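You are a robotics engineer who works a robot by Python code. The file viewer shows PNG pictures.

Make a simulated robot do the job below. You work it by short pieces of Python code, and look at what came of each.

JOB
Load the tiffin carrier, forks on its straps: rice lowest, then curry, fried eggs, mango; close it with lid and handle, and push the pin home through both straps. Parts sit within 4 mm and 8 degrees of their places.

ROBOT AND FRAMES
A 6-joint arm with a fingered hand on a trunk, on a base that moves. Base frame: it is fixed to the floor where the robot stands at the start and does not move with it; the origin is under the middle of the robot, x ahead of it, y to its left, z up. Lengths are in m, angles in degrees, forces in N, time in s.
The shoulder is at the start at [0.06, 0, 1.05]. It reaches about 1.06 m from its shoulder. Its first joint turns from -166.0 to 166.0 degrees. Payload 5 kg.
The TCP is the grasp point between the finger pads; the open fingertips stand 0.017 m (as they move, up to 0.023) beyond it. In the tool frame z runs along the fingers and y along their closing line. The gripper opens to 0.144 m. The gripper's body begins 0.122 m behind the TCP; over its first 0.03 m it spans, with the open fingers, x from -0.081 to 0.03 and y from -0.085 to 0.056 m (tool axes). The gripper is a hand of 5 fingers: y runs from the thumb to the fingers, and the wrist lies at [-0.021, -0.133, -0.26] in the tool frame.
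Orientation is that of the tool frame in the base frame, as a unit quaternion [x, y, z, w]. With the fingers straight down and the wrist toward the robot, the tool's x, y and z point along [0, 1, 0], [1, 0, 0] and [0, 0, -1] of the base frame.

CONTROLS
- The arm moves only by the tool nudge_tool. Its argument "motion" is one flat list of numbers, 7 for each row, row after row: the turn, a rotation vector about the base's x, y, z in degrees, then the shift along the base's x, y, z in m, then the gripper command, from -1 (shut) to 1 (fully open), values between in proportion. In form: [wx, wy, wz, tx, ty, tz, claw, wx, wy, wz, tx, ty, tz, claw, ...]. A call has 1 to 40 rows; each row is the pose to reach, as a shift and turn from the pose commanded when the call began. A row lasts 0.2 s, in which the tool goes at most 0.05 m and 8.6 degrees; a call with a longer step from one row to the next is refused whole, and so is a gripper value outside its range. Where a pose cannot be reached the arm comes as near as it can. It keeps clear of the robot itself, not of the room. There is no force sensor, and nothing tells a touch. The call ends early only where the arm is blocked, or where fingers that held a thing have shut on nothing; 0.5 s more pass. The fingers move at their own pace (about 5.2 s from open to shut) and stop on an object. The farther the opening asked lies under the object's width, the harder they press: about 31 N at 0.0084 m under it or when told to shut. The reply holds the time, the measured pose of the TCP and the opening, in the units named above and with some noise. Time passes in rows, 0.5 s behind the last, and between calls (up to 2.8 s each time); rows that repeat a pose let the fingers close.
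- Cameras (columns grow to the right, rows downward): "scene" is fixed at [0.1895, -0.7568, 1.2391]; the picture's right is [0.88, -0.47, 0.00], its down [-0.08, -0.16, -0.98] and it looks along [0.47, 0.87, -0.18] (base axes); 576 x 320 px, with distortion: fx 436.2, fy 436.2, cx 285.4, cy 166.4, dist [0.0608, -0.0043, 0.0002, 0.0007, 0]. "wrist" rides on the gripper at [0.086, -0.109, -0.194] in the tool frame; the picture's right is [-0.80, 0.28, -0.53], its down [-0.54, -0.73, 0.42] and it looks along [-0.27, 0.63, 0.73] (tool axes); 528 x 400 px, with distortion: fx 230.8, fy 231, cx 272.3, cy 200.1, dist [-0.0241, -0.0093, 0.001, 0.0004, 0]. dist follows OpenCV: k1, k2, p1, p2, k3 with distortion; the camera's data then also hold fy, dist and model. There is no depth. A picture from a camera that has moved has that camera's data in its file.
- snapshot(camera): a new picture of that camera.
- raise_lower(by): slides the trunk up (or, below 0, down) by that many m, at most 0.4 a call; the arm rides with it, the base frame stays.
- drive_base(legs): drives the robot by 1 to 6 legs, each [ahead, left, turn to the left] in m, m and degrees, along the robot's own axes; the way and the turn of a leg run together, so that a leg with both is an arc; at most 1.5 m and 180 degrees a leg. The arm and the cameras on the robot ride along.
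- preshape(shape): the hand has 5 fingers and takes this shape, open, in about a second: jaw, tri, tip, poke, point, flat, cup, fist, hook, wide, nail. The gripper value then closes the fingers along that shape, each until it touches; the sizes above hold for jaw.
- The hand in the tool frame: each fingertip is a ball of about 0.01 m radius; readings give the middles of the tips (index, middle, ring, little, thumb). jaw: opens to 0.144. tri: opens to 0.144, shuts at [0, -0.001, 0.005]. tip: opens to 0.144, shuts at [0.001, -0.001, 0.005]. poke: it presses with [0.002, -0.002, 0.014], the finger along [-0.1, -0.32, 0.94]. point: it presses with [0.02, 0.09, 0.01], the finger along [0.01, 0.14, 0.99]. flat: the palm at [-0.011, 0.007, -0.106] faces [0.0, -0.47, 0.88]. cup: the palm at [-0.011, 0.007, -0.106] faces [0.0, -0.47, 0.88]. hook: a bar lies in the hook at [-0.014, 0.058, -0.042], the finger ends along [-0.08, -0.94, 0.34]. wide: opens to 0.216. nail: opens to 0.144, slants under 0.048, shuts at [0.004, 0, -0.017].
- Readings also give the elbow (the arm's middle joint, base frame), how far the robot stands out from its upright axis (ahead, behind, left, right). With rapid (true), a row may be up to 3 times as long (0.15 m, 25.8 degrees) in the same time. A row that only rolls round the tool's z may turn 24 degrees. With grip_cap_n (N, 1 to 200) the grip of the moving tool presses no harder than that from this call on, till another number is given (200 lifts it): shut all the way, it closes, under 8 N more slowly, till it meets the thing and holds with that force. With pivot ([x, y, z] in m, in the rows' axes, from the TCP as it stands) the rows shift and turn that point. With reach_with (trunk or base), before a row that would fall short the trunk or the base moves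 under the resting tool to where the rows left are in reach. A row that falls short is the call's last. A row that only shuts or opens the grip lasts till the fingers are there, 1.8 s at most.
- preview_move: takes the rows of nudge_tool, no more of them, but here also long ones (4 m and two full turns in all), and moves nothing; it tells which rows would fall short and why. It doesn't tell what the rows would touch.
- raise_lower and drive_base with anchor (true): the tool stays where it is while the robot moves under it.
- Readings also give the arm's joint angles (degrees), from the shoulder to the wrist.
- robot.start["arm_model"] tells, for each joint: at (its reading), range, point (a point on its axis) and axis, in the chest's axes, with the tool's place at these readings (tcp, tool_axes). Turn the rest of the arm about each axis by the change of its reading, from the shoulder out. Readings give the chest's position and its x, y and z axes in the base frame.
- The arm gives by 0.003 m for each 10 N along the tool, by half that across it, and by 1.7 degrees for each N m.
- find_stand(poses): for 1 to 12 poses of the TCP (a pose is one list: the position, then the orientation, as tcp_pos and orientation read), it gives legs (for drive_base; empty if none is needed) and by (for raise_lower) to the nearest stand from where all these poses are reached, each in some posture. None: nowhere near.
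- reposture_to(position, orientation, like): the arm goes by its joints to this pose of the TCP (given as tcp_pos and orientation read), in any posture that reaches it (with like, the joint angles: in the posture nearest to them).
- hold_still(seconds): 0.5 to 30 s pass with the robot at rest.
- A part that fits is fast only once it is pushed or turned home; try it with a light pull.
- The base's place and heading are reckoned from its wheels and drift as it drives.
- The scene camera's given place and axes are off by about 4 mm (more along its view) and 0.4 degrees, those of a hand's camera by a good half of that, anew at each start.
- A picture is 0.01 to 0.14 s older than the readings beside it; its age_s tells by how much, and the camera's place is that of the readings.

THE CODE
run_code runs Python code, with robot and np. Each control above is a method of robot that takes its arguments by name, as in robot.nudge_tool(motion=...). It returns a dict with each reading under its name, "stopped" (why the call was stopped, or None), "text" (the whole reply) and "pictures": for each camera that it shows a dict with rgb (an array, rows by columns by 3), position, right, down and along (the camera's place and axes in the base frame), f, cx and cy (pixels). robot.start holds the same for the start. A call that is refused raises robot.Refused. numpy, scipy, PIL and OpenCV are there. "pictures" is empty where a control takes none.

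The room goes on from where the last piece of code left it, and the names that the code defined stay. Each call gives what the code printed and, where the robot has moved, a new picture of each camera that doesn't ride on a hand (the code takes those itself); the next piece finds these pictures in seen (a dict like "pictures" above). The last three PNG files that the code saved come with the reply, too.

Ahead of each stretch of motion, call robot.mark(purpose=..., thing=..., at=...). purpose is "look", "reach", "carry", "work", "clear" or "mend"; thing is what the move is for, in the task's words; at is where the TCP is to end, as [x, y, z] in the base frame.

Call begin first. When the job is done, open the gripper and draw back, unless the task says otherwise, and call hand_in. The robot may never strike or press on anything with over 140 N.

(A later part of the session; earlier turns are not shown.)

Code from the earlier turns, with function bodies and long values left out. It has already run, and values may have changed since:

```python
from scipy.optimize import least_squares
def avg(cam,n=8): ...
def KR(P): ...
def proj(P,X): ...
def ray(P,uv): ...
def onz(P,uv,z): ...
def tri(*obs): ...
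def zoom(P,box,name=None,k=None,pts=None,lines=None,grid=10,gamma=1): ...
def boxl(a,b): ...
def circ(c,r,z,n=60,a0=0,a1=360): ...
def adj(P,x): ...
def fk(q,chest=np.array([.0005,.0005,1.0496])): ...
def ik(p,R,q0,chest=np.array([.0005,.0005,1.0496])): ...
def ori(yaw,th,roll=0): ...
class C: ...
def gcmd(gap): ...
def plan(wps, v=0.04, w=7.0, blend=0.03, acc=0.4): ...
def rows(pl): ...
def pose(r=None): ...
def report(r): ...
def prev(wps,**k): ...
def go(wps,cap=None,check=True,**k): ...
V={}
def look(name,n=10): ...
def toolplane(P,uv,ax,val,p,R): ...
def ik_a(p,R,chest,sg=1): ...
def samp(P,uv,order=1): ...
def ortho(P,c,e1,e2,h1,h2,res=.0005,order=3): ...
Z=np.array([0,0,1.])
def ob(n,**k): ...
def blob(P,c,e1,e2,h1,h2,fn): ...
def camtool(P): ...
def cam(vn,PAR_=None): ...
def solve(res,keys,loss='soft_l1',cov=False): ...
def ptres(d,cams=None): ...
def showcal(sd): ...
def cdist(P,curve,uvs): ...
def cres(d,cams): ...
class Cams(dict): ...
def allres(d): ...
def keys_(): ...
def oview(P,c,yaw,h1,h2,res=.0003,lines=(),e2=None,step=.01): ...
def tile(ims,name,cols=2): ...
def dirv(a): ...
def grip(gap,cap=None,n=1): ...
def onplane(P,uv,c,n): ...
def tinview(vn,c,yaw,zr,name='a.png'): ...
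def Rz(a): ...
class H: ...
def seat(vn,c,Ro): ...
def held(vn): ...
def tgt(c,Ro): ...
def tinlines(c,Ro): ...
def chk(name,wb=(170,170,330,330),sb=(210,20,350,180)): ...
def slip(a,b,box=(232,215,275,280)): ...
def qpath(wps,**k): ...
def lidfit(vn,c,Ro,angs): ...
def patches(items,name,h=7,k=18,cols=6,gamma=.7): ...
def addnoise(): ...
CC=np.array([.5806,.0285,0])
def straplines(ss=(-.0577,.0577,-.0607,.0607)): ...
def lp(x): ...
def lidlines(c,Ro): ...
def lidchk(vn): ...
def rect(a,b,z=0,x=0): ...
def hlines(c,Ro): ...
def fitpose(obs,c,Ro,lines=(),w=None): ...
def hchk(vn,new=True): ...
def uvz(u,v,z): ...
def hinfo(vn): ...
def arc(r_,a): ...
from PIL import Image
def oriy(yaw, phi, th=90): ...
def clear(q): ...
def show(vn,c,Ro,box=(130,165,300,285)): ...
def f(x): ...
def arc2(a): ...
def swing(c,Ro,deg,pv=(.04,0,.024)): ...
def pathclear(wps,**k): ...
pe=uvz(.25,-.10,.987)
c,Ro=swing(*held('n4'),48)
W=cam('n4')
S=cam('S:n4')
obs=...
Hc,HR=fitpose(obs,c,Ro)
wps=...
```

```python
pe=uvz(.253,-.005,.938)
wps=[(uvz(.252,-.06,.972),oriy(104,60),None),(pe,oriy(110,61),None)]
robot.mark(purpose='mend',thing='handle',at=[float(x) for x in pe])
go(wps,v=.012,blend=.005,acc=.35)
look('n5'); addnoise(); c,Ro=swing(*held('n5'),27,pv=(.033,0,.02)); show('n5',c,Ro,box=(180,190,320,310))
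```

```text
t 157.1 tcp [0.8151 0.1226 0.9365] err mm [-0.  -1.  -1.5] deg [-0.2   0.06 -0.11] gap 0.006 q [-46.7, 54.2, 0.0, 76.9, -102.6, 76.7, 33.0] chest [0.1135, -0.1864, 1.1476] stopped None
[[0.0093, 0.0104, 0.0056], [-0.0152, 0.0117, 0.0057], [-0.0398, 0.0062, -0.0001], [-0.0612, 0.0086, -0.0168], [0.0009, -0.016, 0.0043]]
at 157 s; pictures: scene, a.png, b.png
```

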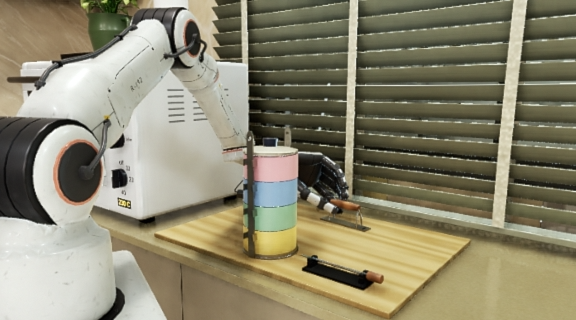

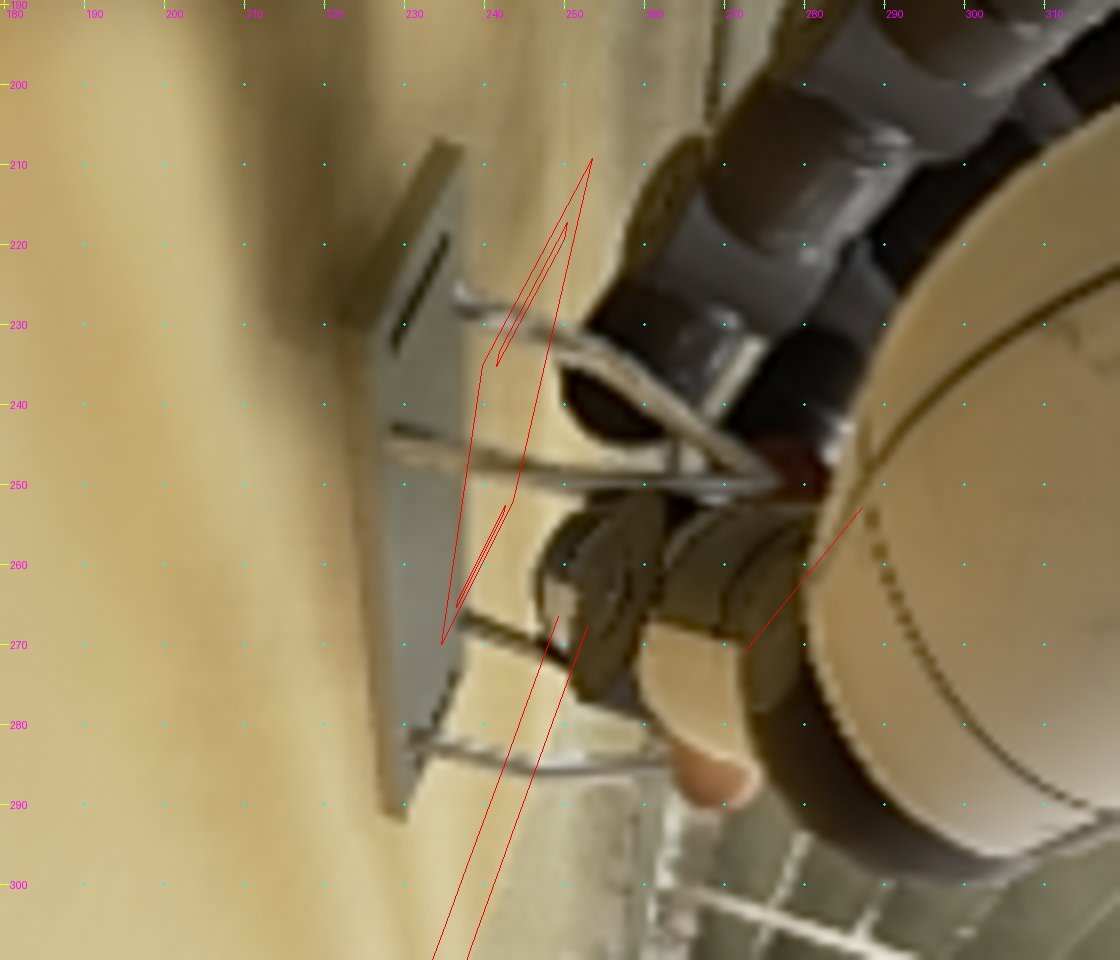

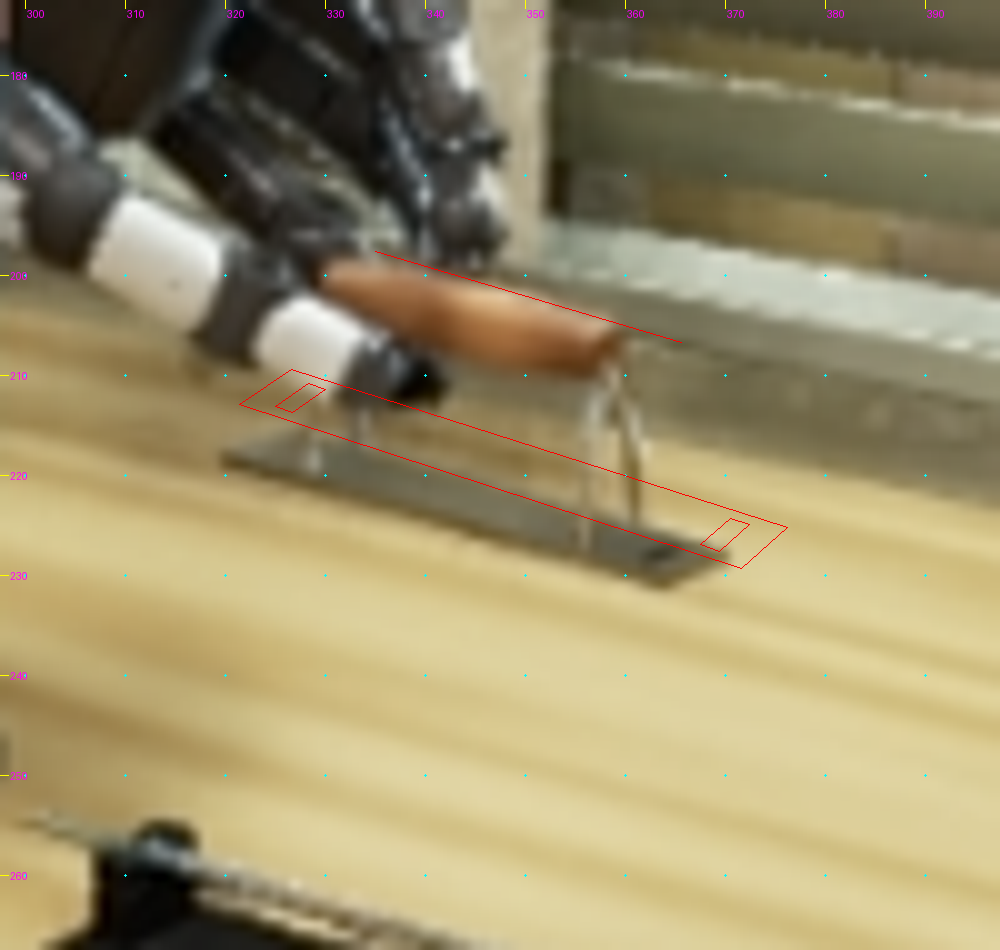

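```python
W=cam('n5');S=cam('S:n5')
obs=[(W,(.0695,-.014,0),(237.5,207.8)),(W,(.0695,.014,0),(225.3,231)),(W,(.0695,-.014,-.004),(233.6,206.6)),(W,(-.0695,.014,0),(230,292.5)),(W,(-.0695,-.014,0),(237.5,273.5)),(W,(-.042,0,.0465),(269,285.8)),
(S,(-.0695,.014,0),(364,230.2)),(S,(-.0695,-.014,0),(370.3,227)),(S,(.0695,.014,0),(319.3,217.8)),(S,(-.042,0,.0465),(357.8,207.5)),(S,(.042,0,.0465),(330,200.8))]
Hc,HR=fitpose(obs,c,Ro); hinfo('n5'); print(camtool(V['n5']['W'])[0])
for x in(-.0695,.0695):
  for y in(-.014,.014): print(Hc+HR@[x,y,-.004])
show('n5',Hc,HR,box=(180,190,320,310))
```

```text
res [ 0.2 -0.2 -0.4  0.3  0.  -0.2 -0.4  0.2  0.4 -0.3  0.2  0.2 -0.3 -0.2  0.2  0.1 -0.4 -0.5  0.3 -0.   0.8  0.1]
c [0.8178 0.0917 0.9017] ypr [106.6  -0.2  -0.5] sd [0.3 0.3 0.2] [0.2 0.4 0.2]
axes [[-0.2856  0.9583  0.0029]
 [-0.9583 -0.2856 -0.0091]
 [-0.0079 -0.0054  1.    ]]
griptop tool [-0.0061 -0.0061 -0.0167] base [0.8054 0.1316 0.9484]
gripbot tool [-0.0462 -0.0111  0.0569] base [0.8294 0.0511 0.9481]
platetop tool [ 0.0479 -0.004  -0.0185] base [0.7979 0.1583 0.9019]
platebot tool [-0.0186 -0.0122  0.1033] base [0.8376 0.025  0.9015]
legs tool [ 0.0352 -0.0056  0.0047] base [0.8055 0.1329 0.9019]
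tips in handle [[ 0.0308 -0.017   0.0222]
 [ 0.0191 -0.0192  0.0436]
 [ 0.0121 -0.0143  0.068 ]
 [ 0.0166 -0.0168  0.0948]
 [ 0.0264  0.0091  0.0304]]
[0.8151 0.1227 0.935 ]
[0.851  0.0291 0.8977]
[0.8242 0.0211 0.8974]
[0.8113 0.1623 0.8981]
[0.7845 0.1543 0.8978]
[[0.0093, 0.0104, 0.0056], [-0.0152, 0.0117, 0.0057], [-0.0398, 0.0062, -0.0001], [-0.0612, 0.0086, -0.0168], [0.0009, -0.016, 0.0043]]
at 157 s; pictures: a.png, b.png
```

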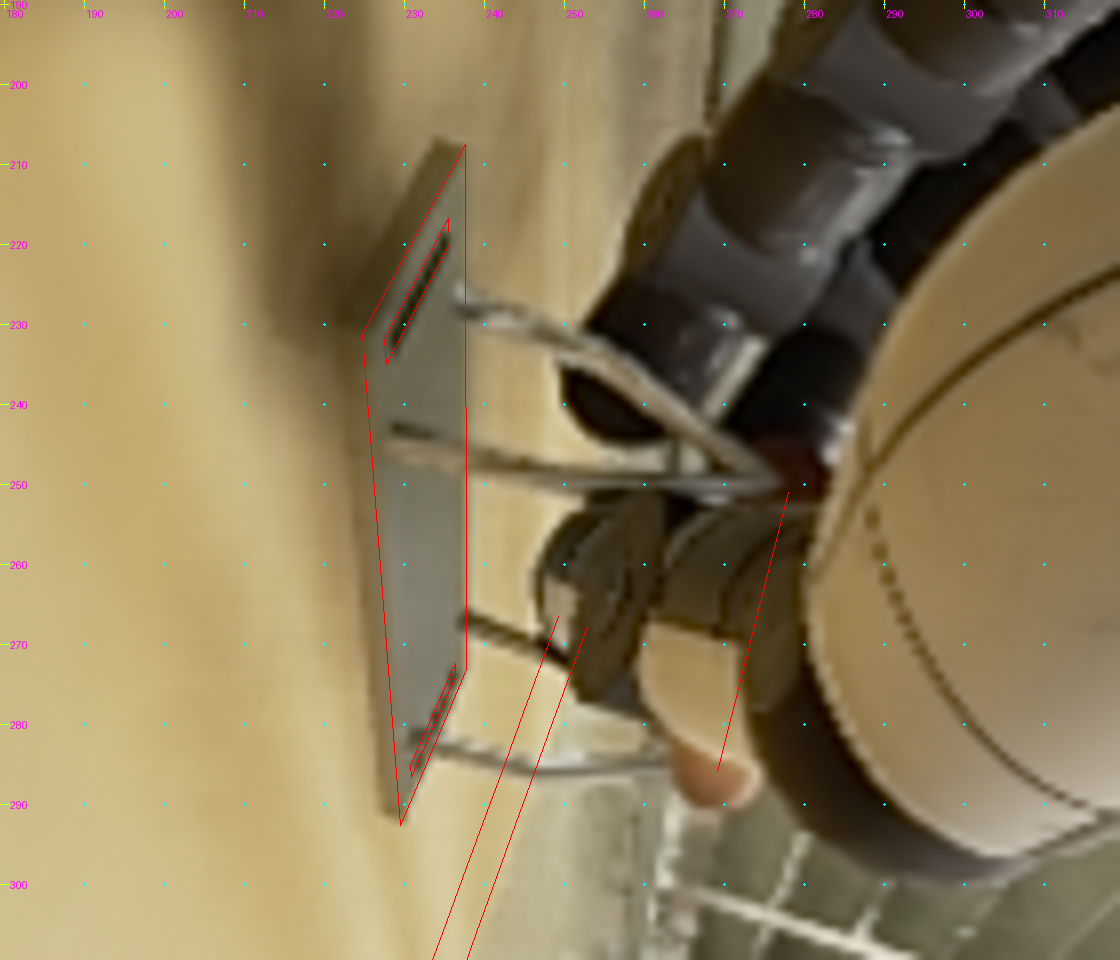

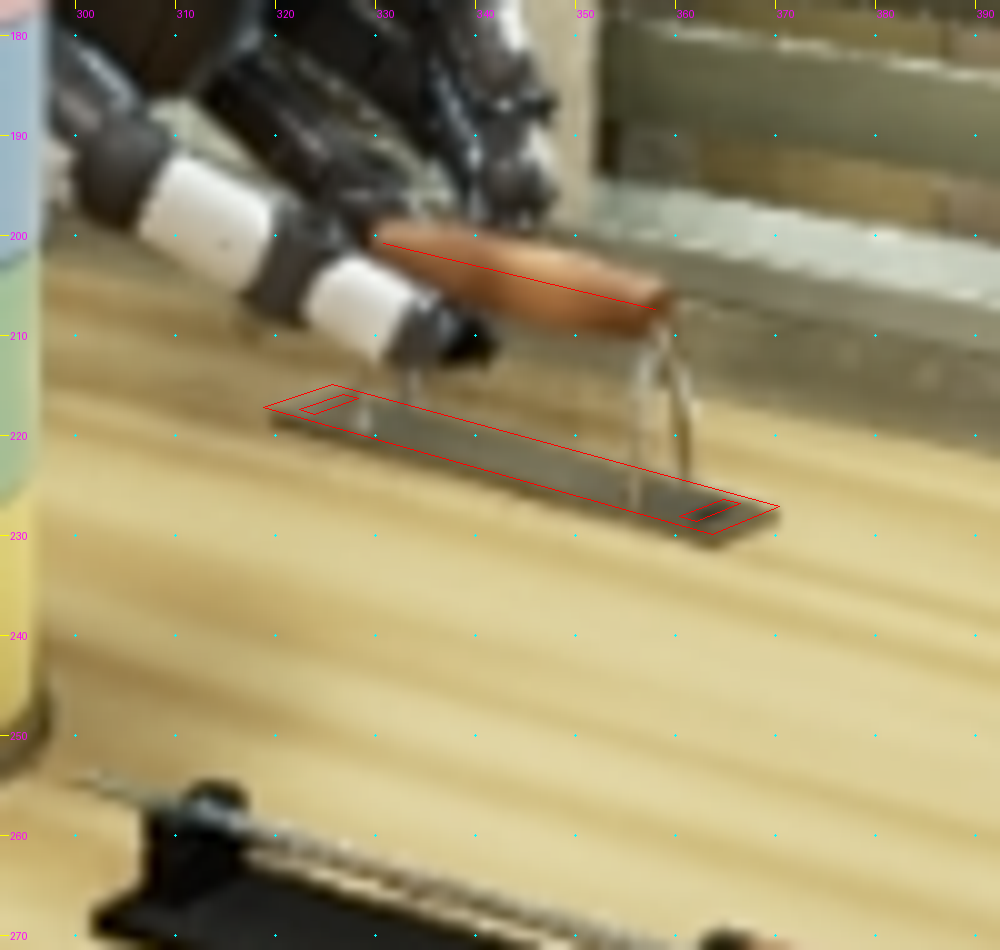

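```python
HR=Rz(106.6) if np.allclose(Rz(90)@[1,0,0],[0,1,0]) else None
Hc=np.array([.8178,.0917,.901]); G=Hc+.0465*Z
pre=G+.045*Z+dirv(106.6)*.003; Rg=ori(106.6,90)
wps=[(C.p+[0,-.005,.012],oriy(109,50),gcmd(.07)),(pre,Rg,gcmd(.1))]
qpath(wps,w=6); pathclear(wps,w=6)
robot.mark(purpose='mend',thing='handle',at=[float(x) for x in pre])
grip(.05)
look('n6'); addnoise(); show('n6',Hc,HR,box=(180,170,330,330))
```

```text
[[ -46.   53.   -0.   78. -100.   74.   34.]
 [ -41.   43.   -0.   85.  -86.   59.   40.]
 [ -35.   34.   -0.   90.  -68.   42.   40.]
 [ -27.   29.   -0.   94.  -36.   27.   24.]] [-23.  28.  -0.  95. -17.  24.   9.] max step [ 3.  4.  0.  2. 13.  6.  9.]
12 min clear [0.093 0.145 0.129] maxerr 2.36740052927403e-06 qend [-23.  28.  -0.  95. -17.  24.   9.]
t 158.7 tcp [0.8151 0.1227 0.937 ] err mm [-0.  -0.9 -1. ] deg [-0.2   0.06 -0.11] gap 0.0489 q [-46.7, 54.2, 0.0, 76.9, -102.5, 76.8, 33.0] chest [0.1135, -0.1864, 1.1476] stopped None
[[0.0093, 0.0355, 0.0042], [-0.0156, 0.0352, 0.0059], [-0.0386, 0.0355, 0.0008], [-0.0609, 0.0384, -0.0174], [0.0006, -0.0363, 0.0042]]
[[0.0093, 0.0355, 0.0042], [-0.0156, 0.0352, 0.0059], [-0.0386, 0.0355, 0.0008], [-0.0609, 0.0384, -0.0174], [0.0006, -0.0363, 0.0042]]
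at 159 s; pictures: scene, a.png, b.png
```

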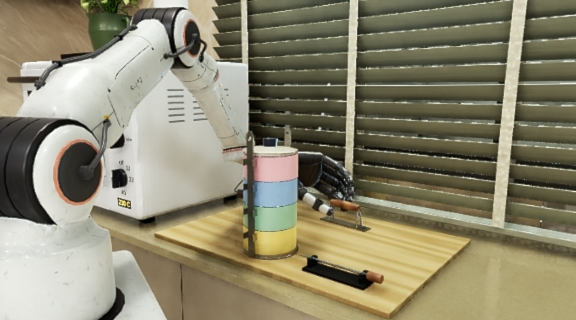

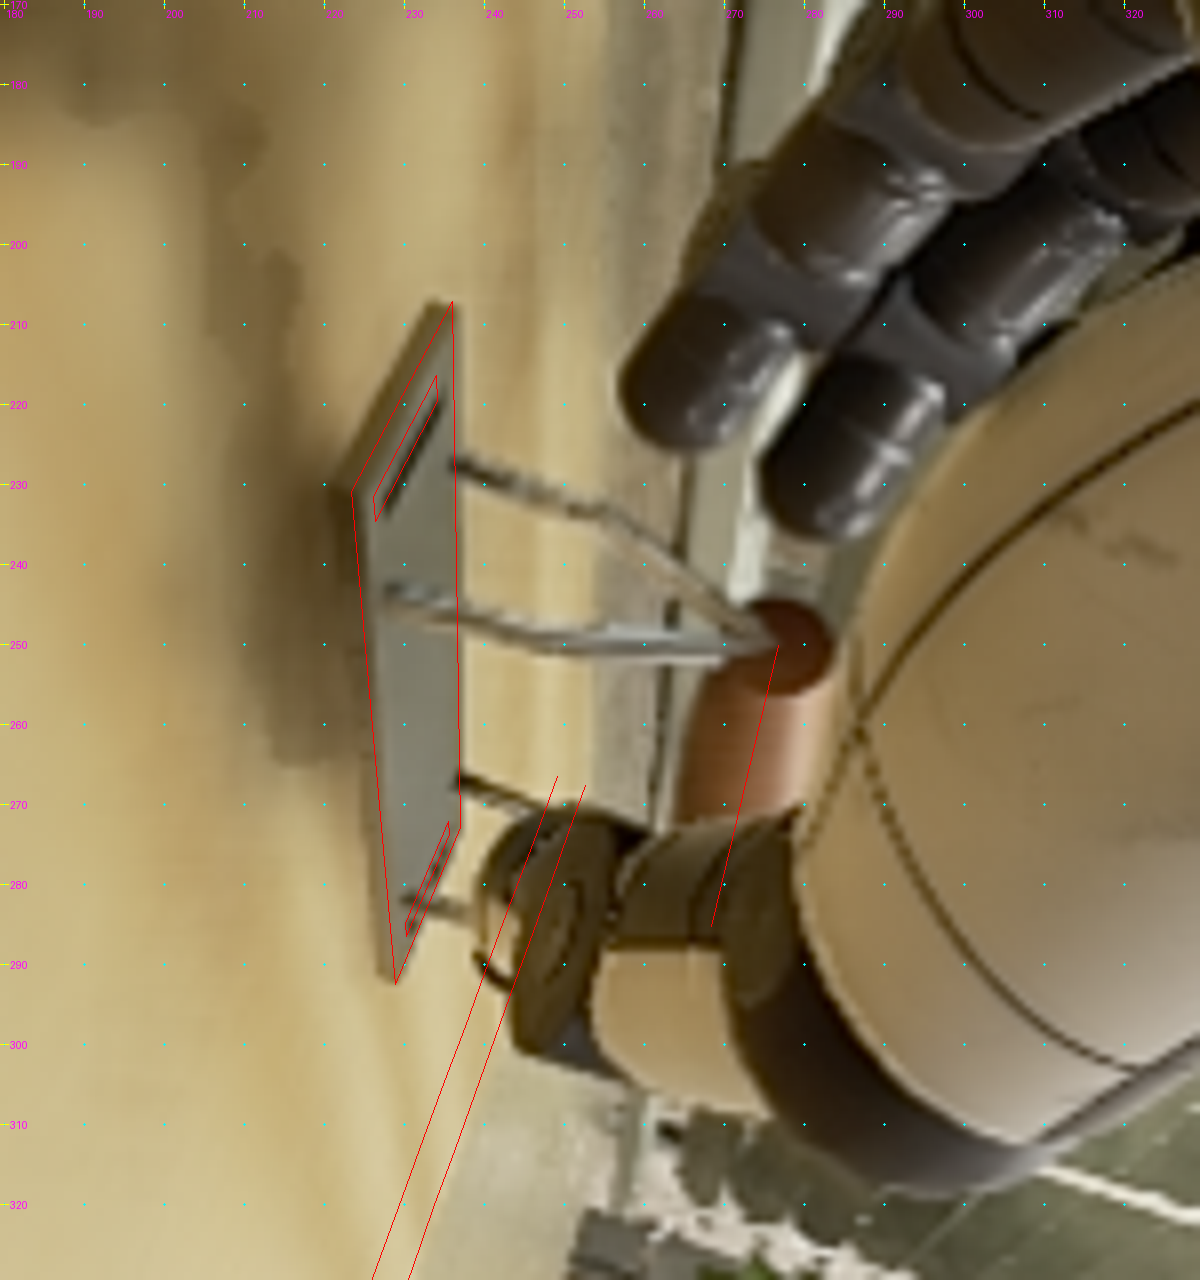

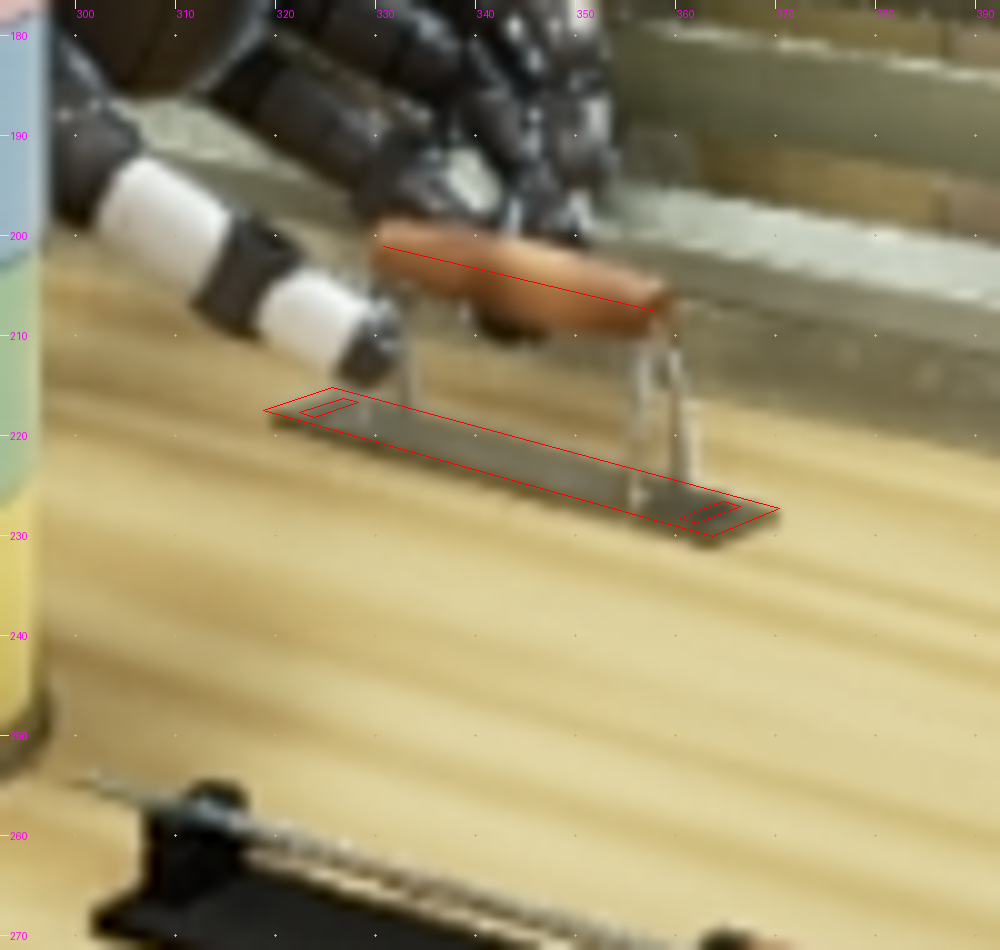

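```python
go(wps,w=6)
r=robot.preshape(shape='tri'); C.last=r; C.g=1.; print(r['text'])
look('n7'); addnoise(); edge=[]; show('n7',Hc,HR,box=(170,170,330,310))
Image.fromarray(V['n7']['W']['rgb']).resize((1056,800),Image.LANCZOS).save('w.png')
```

```text
t 161.6 tcp [0.8179 0.0925 0.9921] err mm [ 1.  -2.1 -0.4] deg [-0.18  0.14 -0.18] gap 0.0996 q [-23.1, 28.2, 0.0, 94.2, -17.3, 24.6, 9.3] chest [0.1135, -0.1872, 1.1476] stopped None
t: 162.5
tcp_pos: [0.8178, 0.0924, 0.992]
orientation: [0.599, 0.801, -0.002, 0.0]
finger_gap: 0.1368
shape: tri
fingertips: [[0.0115, 0.0805, 0.0052], [-0.0133, 0.0819, 0.0053], [-0.036, -0.0102, -0.0722], [-0.0525, -0.0141, -0.0805], [0.0006, -0.0821, 0.0027]]
joint angles: [-23.1, 28.1, 0.0, 94.2, -17.5, 24.6, 9.4]
elbow: [0.3555, -0.1107, 1.4413]
trunk travel left (down, up): [-0.557, 0.033]
robot x, y, heading: [0.1129, -0.193, -0.2]
stands out: [0.817, 0.319, 0.349, 0.319]
chest position: [0.1123, -0.1864, 1.1472]
chest axes: [[1.0, -0.0018, -0.0013], [0.0017, 1.0, -0.0011], [0.0013, 0.0011, 1.0]]
[[0.0115, 0.0805, 0.0052], [-0.0133, 0.0819, 0.0053], [-0.036, -0.0102, -0.0722], [-0.0525, -0.0141, -0.0805], [0.0006, -0.0821, 0.0027]]
at 163 s; pictures: scene, a.png, b.png, w.png
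```

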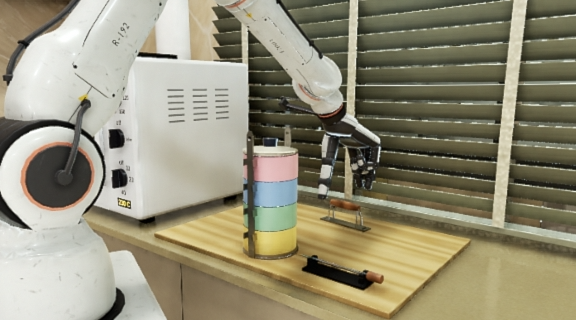

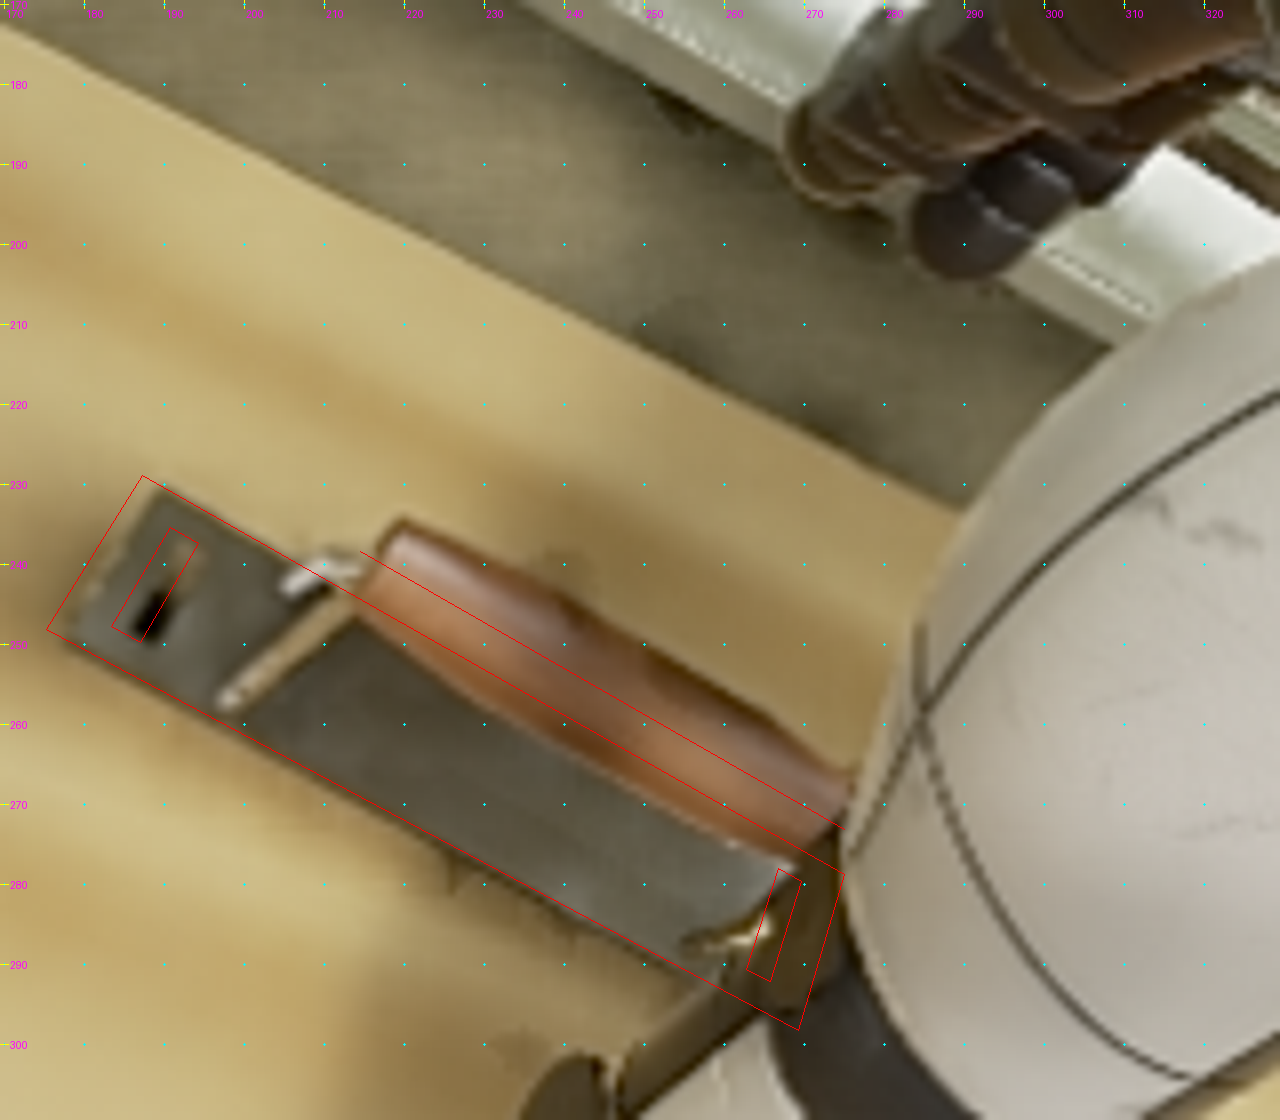

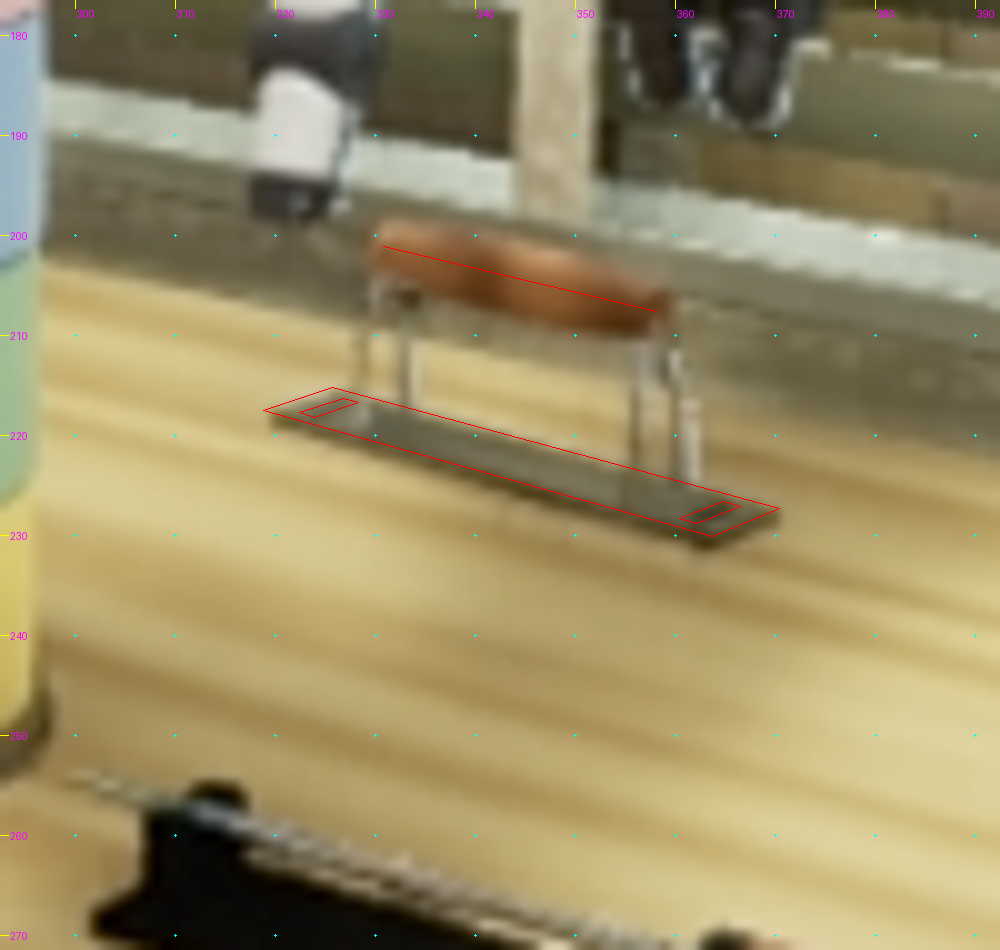

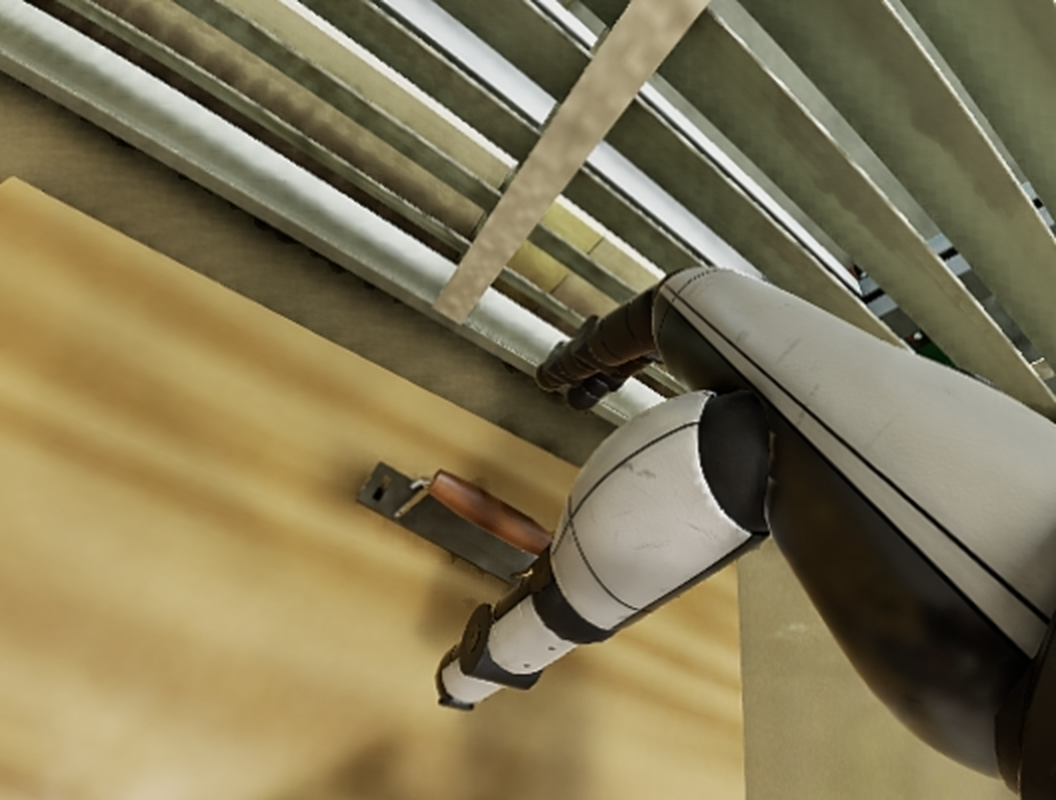

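```python
W6=cam('n6');W7=cam('n7');S=cam('S:n7')
def hob(x):
    a,b,t,h,g=x[4:9]
    return [(W6,(a,-b,0),(237.3,207.4)),(W6,(a,-b,-t),(233.3,206.8)),(W6,(a,b,0),(224.9,230.8)),(W6,(a,b,-t),(220.8,230.8)),(W6,(-a,b,0),(229.3,292.4)),(W6,(-a,-b,0),(237.1,273.3)),(W6,(g,0,h),(277.1,250.4)),
    (W7,(a,-b,0),(189.9,230.4)),(W7,(a,b,0),(178.3,249.3)),(W7,(g,0,h),(217,239.8)),
    (S,(-a,b,-t),(363.8,231.5)),(S,(-a,-b,-t/2),(370.3,227.9)),(S,(a,b,-t/2),(319.3,218.3)),(S,(-g,0,h),(357.8,207.5)),(S,(g,0,h),(331,200.9))]
def f(x): return np.concatenate([proj(P,Rz(x[3])@np.array(X)+x[:3])-uv for P,X,uv in hob(x)])
o=least_squares(f,np.r_[Hc,106.6,.0695,.014,.004,.0465,.042],x_scale=[.003]*3+[1]+[.003]*5); print(o.x,o.fun.round(1))
Hc=o.x[:3]; hy=o.x[3]; HR=Rz(hy); G=Hc+o.x[7]*Z; print(G,camtool(V['n7']['W'])[0],camtool(V['n6']['W'])[0])
```

```text
[  0.8186   0.0907   0.9013 106.0419   0.0681   0.014    0.0035   0.0463   0.0406] [-0.4  0.9  0.1  0.4 -0.4  0.8 -0.1 -0.4 -0.2  0.2  0.2 -0.2 -0.2  0.4 -0.2 -1.2 -0.6 -1.  -0.  -1.  -0.3 -0.1  0.1  0.1  0.6 -0.1  0.3  0.1  0.9  0.3]
[0.8186 0.0907 0.9476] [0.8173 0.0914 0.9907] [0.8152 0.1229 0.9355]
at 163 s; pictures: none, as the robot has not moved
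```

```python
pg=G+.006*Z+dirv(hy)*.001+[-.0006,.0013,0]; Rg=ori(hy,90)
robot.mark(purpose='reach',thing='handle',at=[float(x) for x in pg])
go([(pg,Rg,gcmd(.03))],v=.004,acc=.5)
print(C.last['fingertips'])
look('n8'); addnoise()
def tipl(vn,P,r=.0105):
    p,R=camtool(V[vn]['W']); L=[]
    for i in(0,1,4):
        X=p+R@np.array(V[vn]['r']['fingertips'][i]); d=X-P['position']; d/=np.linalg.norm(d); e1=np.cross(d,Z); e1/=np.linalg.norm(e1); e2=np.cross(d,e1)
        L.append([X+r*(np.cos(a)*e1+np.sin(a)*e2) for a in np.linspace(0,6.283,30)])
    return L
def show2(vn,L,c,box=(180,185,310,305),hw=35):
    W=cam(vn);S=cam('S:'+vn); uv=proj(S,c)
    zoom(W,box,'a.png',gamma=.6,k=9,lines=L+tipl(vn,W)); zoom(S,(uv[0]-hw,uv[1]-hw,uv[0]+hw,uv[1]+hw*.7),'b.png',gamma=.7,k=int(600/hw),lines=L+tipl(vn,S)); print(V[vn]['r']['fingertips'],camtool(V[vn]['W'])[0])
show2('n8',hlines(Hc,HR),Hc)
```

```text
t 165.3 tcp [0.8191 0.0912 0.9539] err mm [ 1.3 -1.8  0.3] deg [-0.27  0.21 -0.03] gap 0.0337 q [-23.1, 31.3, 0.0, 95.4, -19.7, 20.0, 14.5] chest [0.1124, -0.1864, 1.1472] stopped None
[[0.0116, 0.0257, 0.0058], [-0.0119, 0.0255, 0.0063], [-0.0352, -0.0104, -0.0772], [-0.0513, -0.0125, -0.0863], [-0.0009, -0.0288, 0.004]]
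[[0.0116, 0.0257, 0.0058], [-0.0119, 0.0255, 0.0063], [-0.0352, -0.0104, -0.0772], [-0.0513, -0.0125, -0.0863], [-0.0009, -0.0288, 0.004]] [0.8189 0.0947 0.9529]
at 165 s; pictures: scene, a.png, b.png
```

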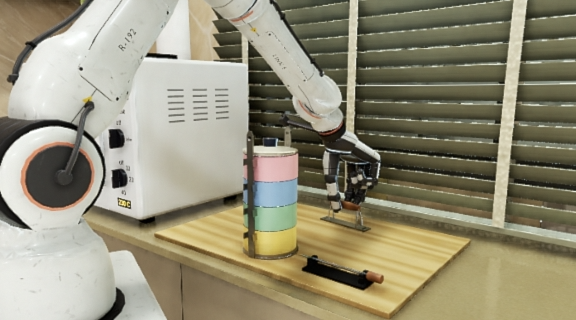

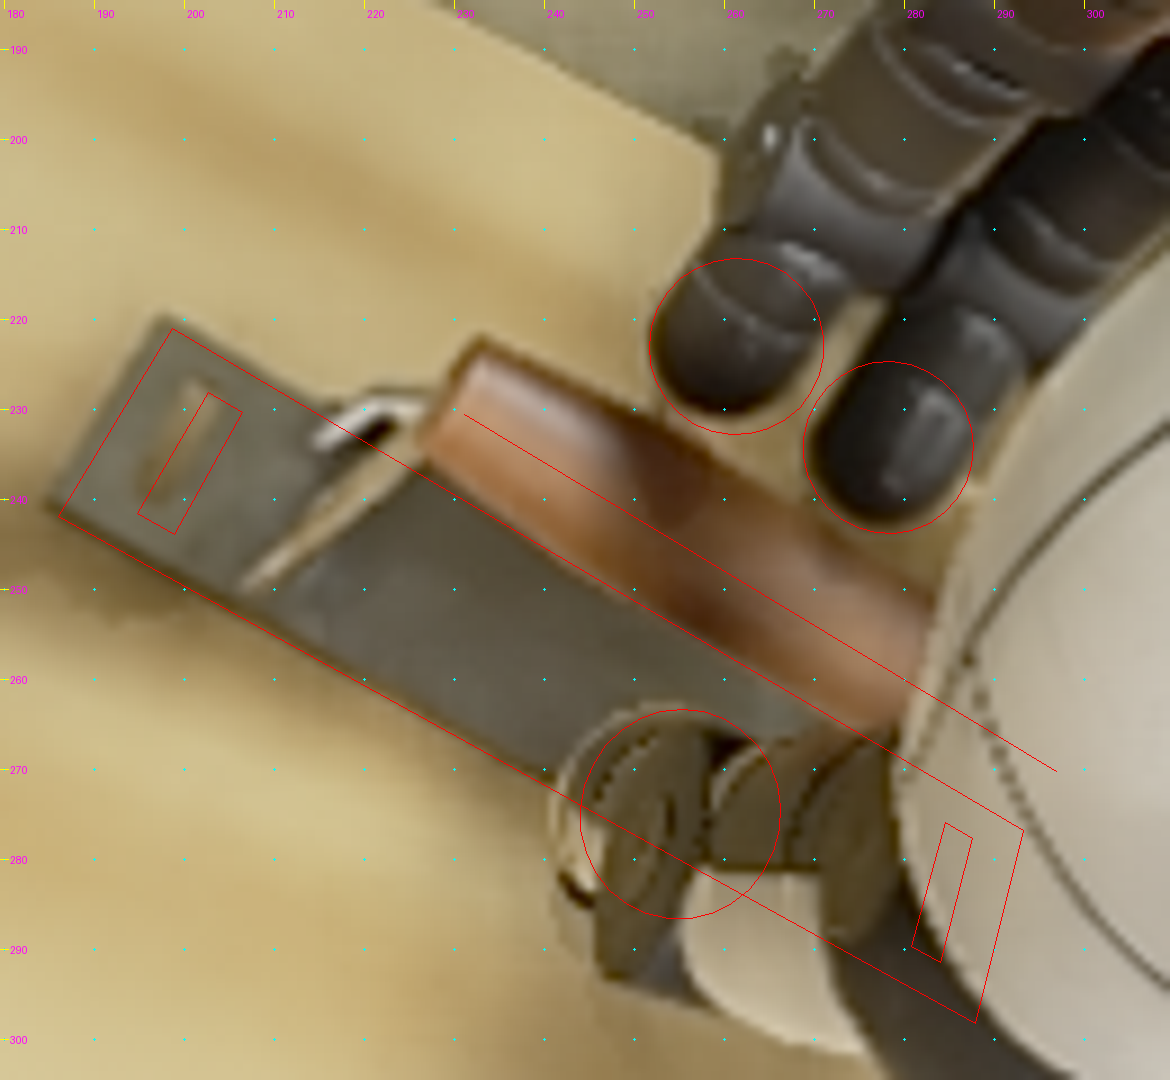

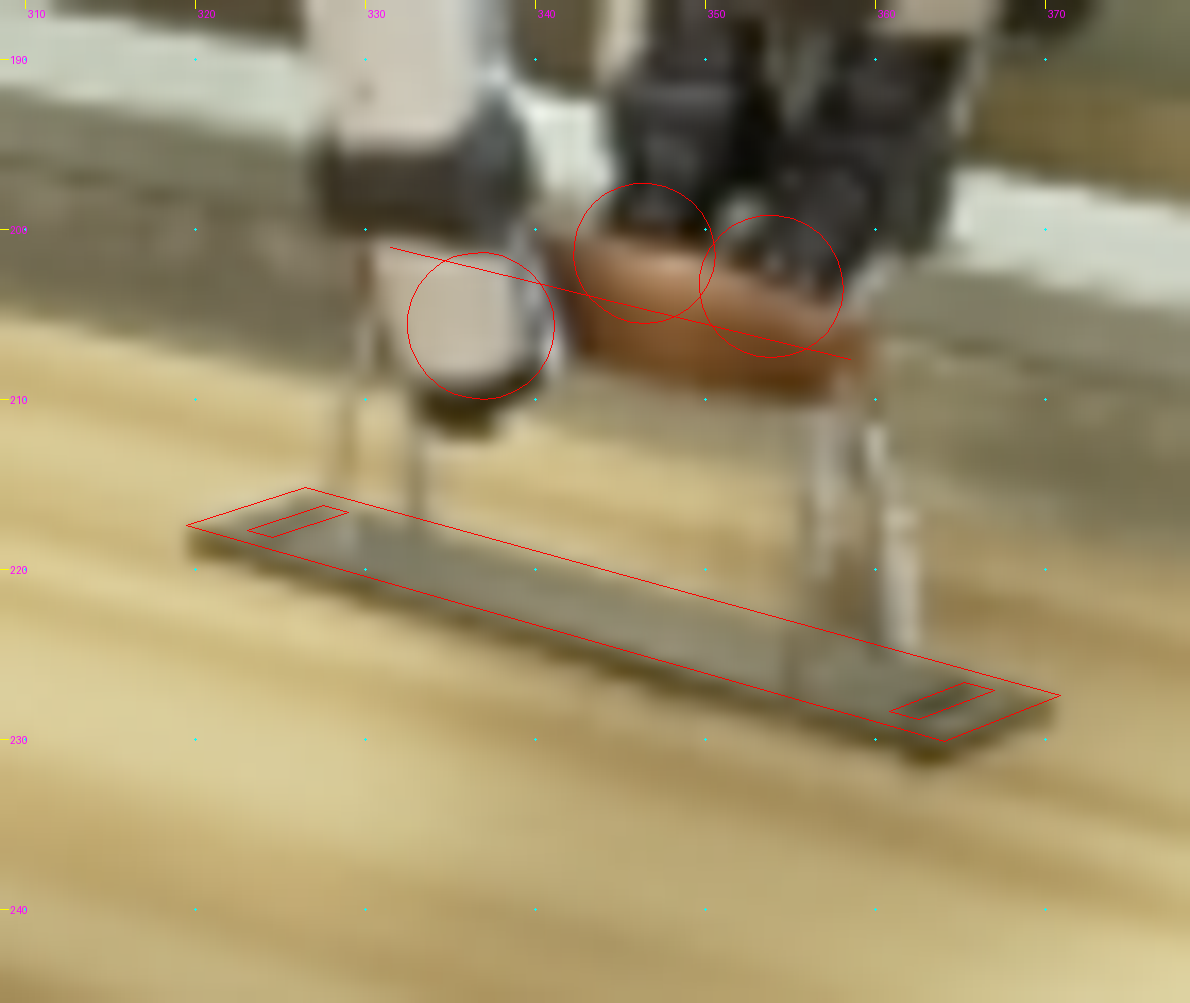

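```python
grip(.012,cap=7,n=1)
look('n9'); addnoise(); show2('n9',hlines(Hc,HR),Hc); slip('n8','n9',(185,215,240,255))
```

```text
t 166.6 tcp [0.8191 0.0911 0.9538] err mm [ 1.3 -1.9  0.2] deg [-0.27  0.21 -0.03] gap 0.017 q [-23.1, 31.3, 0.0, 95.4, -19.8, 20.0, 14.6] chest [0.1124, -0.1864, 1.1472] stopped None
[[0.0116, 0.018, 0.0043], [-0.0121, 0.0185, 0.0048], [-0.0353, -0.0098, -0.0867], [-0.0509, -0.0112, -0.0954], [0.0002, -0.0179, 0.0038]]
[[0.0116, 0.018, 0.0043], [-0.0121, 0.0185, 0.0048], [-0.0353, -0.0098, -0.0867], [-0.0509, -0.0112, -0.0954], [0.0002, -0.0179, 0.0038]] [0.8189 0.0947 0.9529]
slip px [0 0] 0.97
at 167 s; pictures: scene, a.png, b.png
```

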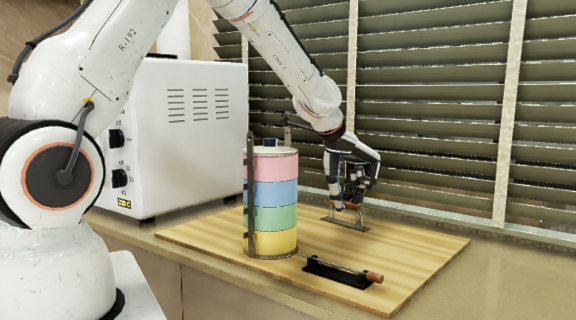

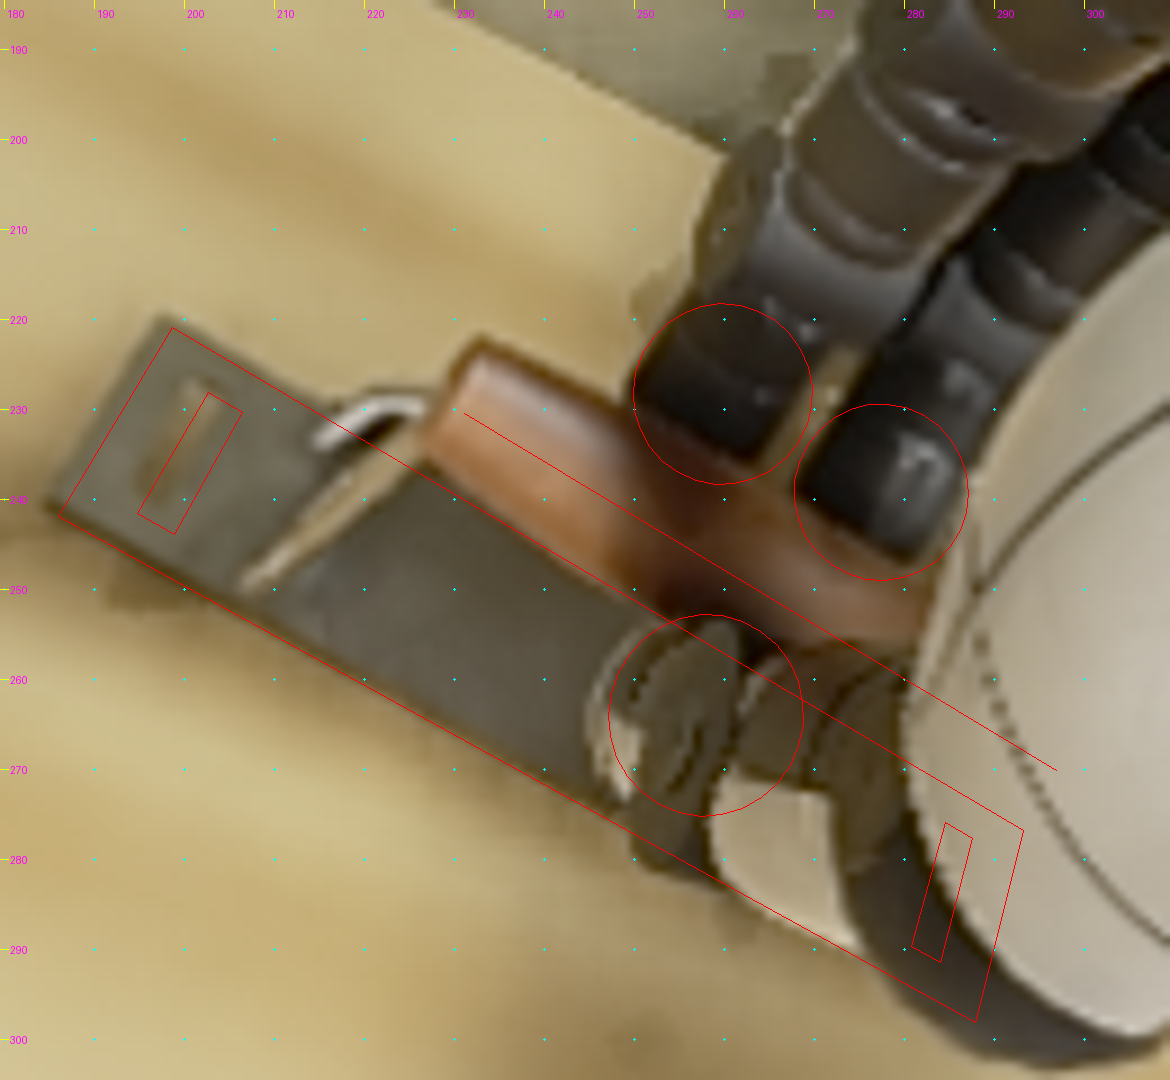

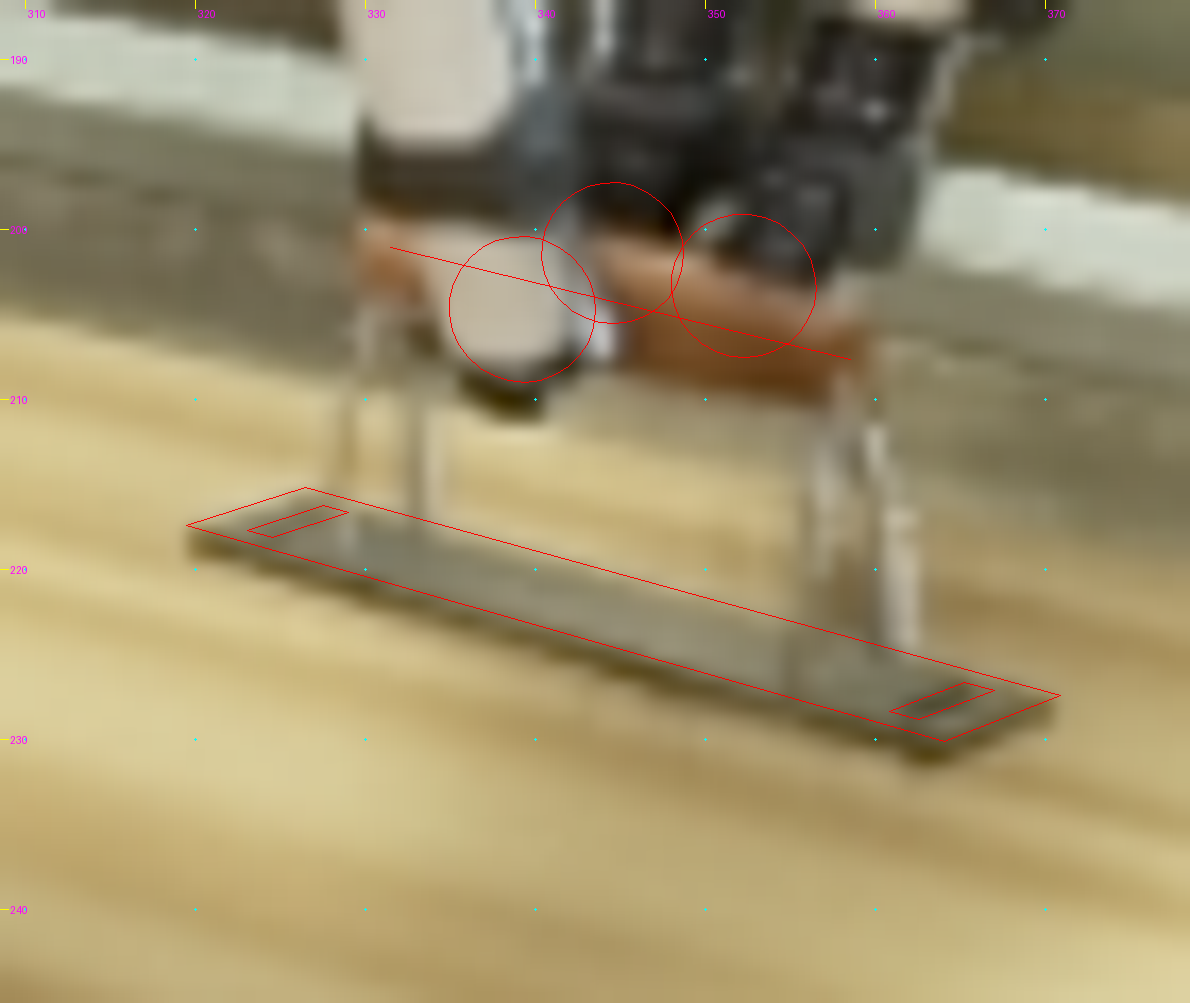

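```python
robot.mark(purpose='carry',thing='handle',at=[float(CC[0]),float(CC[1]),1.19])
go([(C.p+.02*Z,None,None)],v=.008,acc=.5)
look('n10'); addnoise(); slip('n9','n10',(205,222,250,250)); seat('n9',Hc,HR); c,Ro=held('n10'); show2('n10',hlines(c,Ro),c)
tile([zoom(cam('n9'),(178,212,248,262),gamma=.6,k=20),zoom(cam('n10'),(178,212,248,262),gamma=.6,k=20)],'w.png',1)
```

```text
t 167.8 tcp [0.8177 0.0912 0.9725] err mm [-0.1 -1.8 -1.1] deg [-0.27  0.21 -0.03] gap 0.0174 q [-23.1, 29.7, 0.0, 94.9, -18.8, 22.4, 12.3] chest [0.1124, -0.1864, 1.1472] stopped None
slip px [0 0] 0.95
seat [-0.0035 -0.001   0.0516]
[[0.0116, 0.018, 0.0043], [-0.0127, 0.0178, 0.005], [-0.036, -0.006, -0.0927], [-0.053, -0.0073, -0.1003], [0.0001, -0.0195, 0.0037]] [0.8178 0.0925 0.9719]
at 168 s; pictures: scene, a.png, b.png, w.png
```

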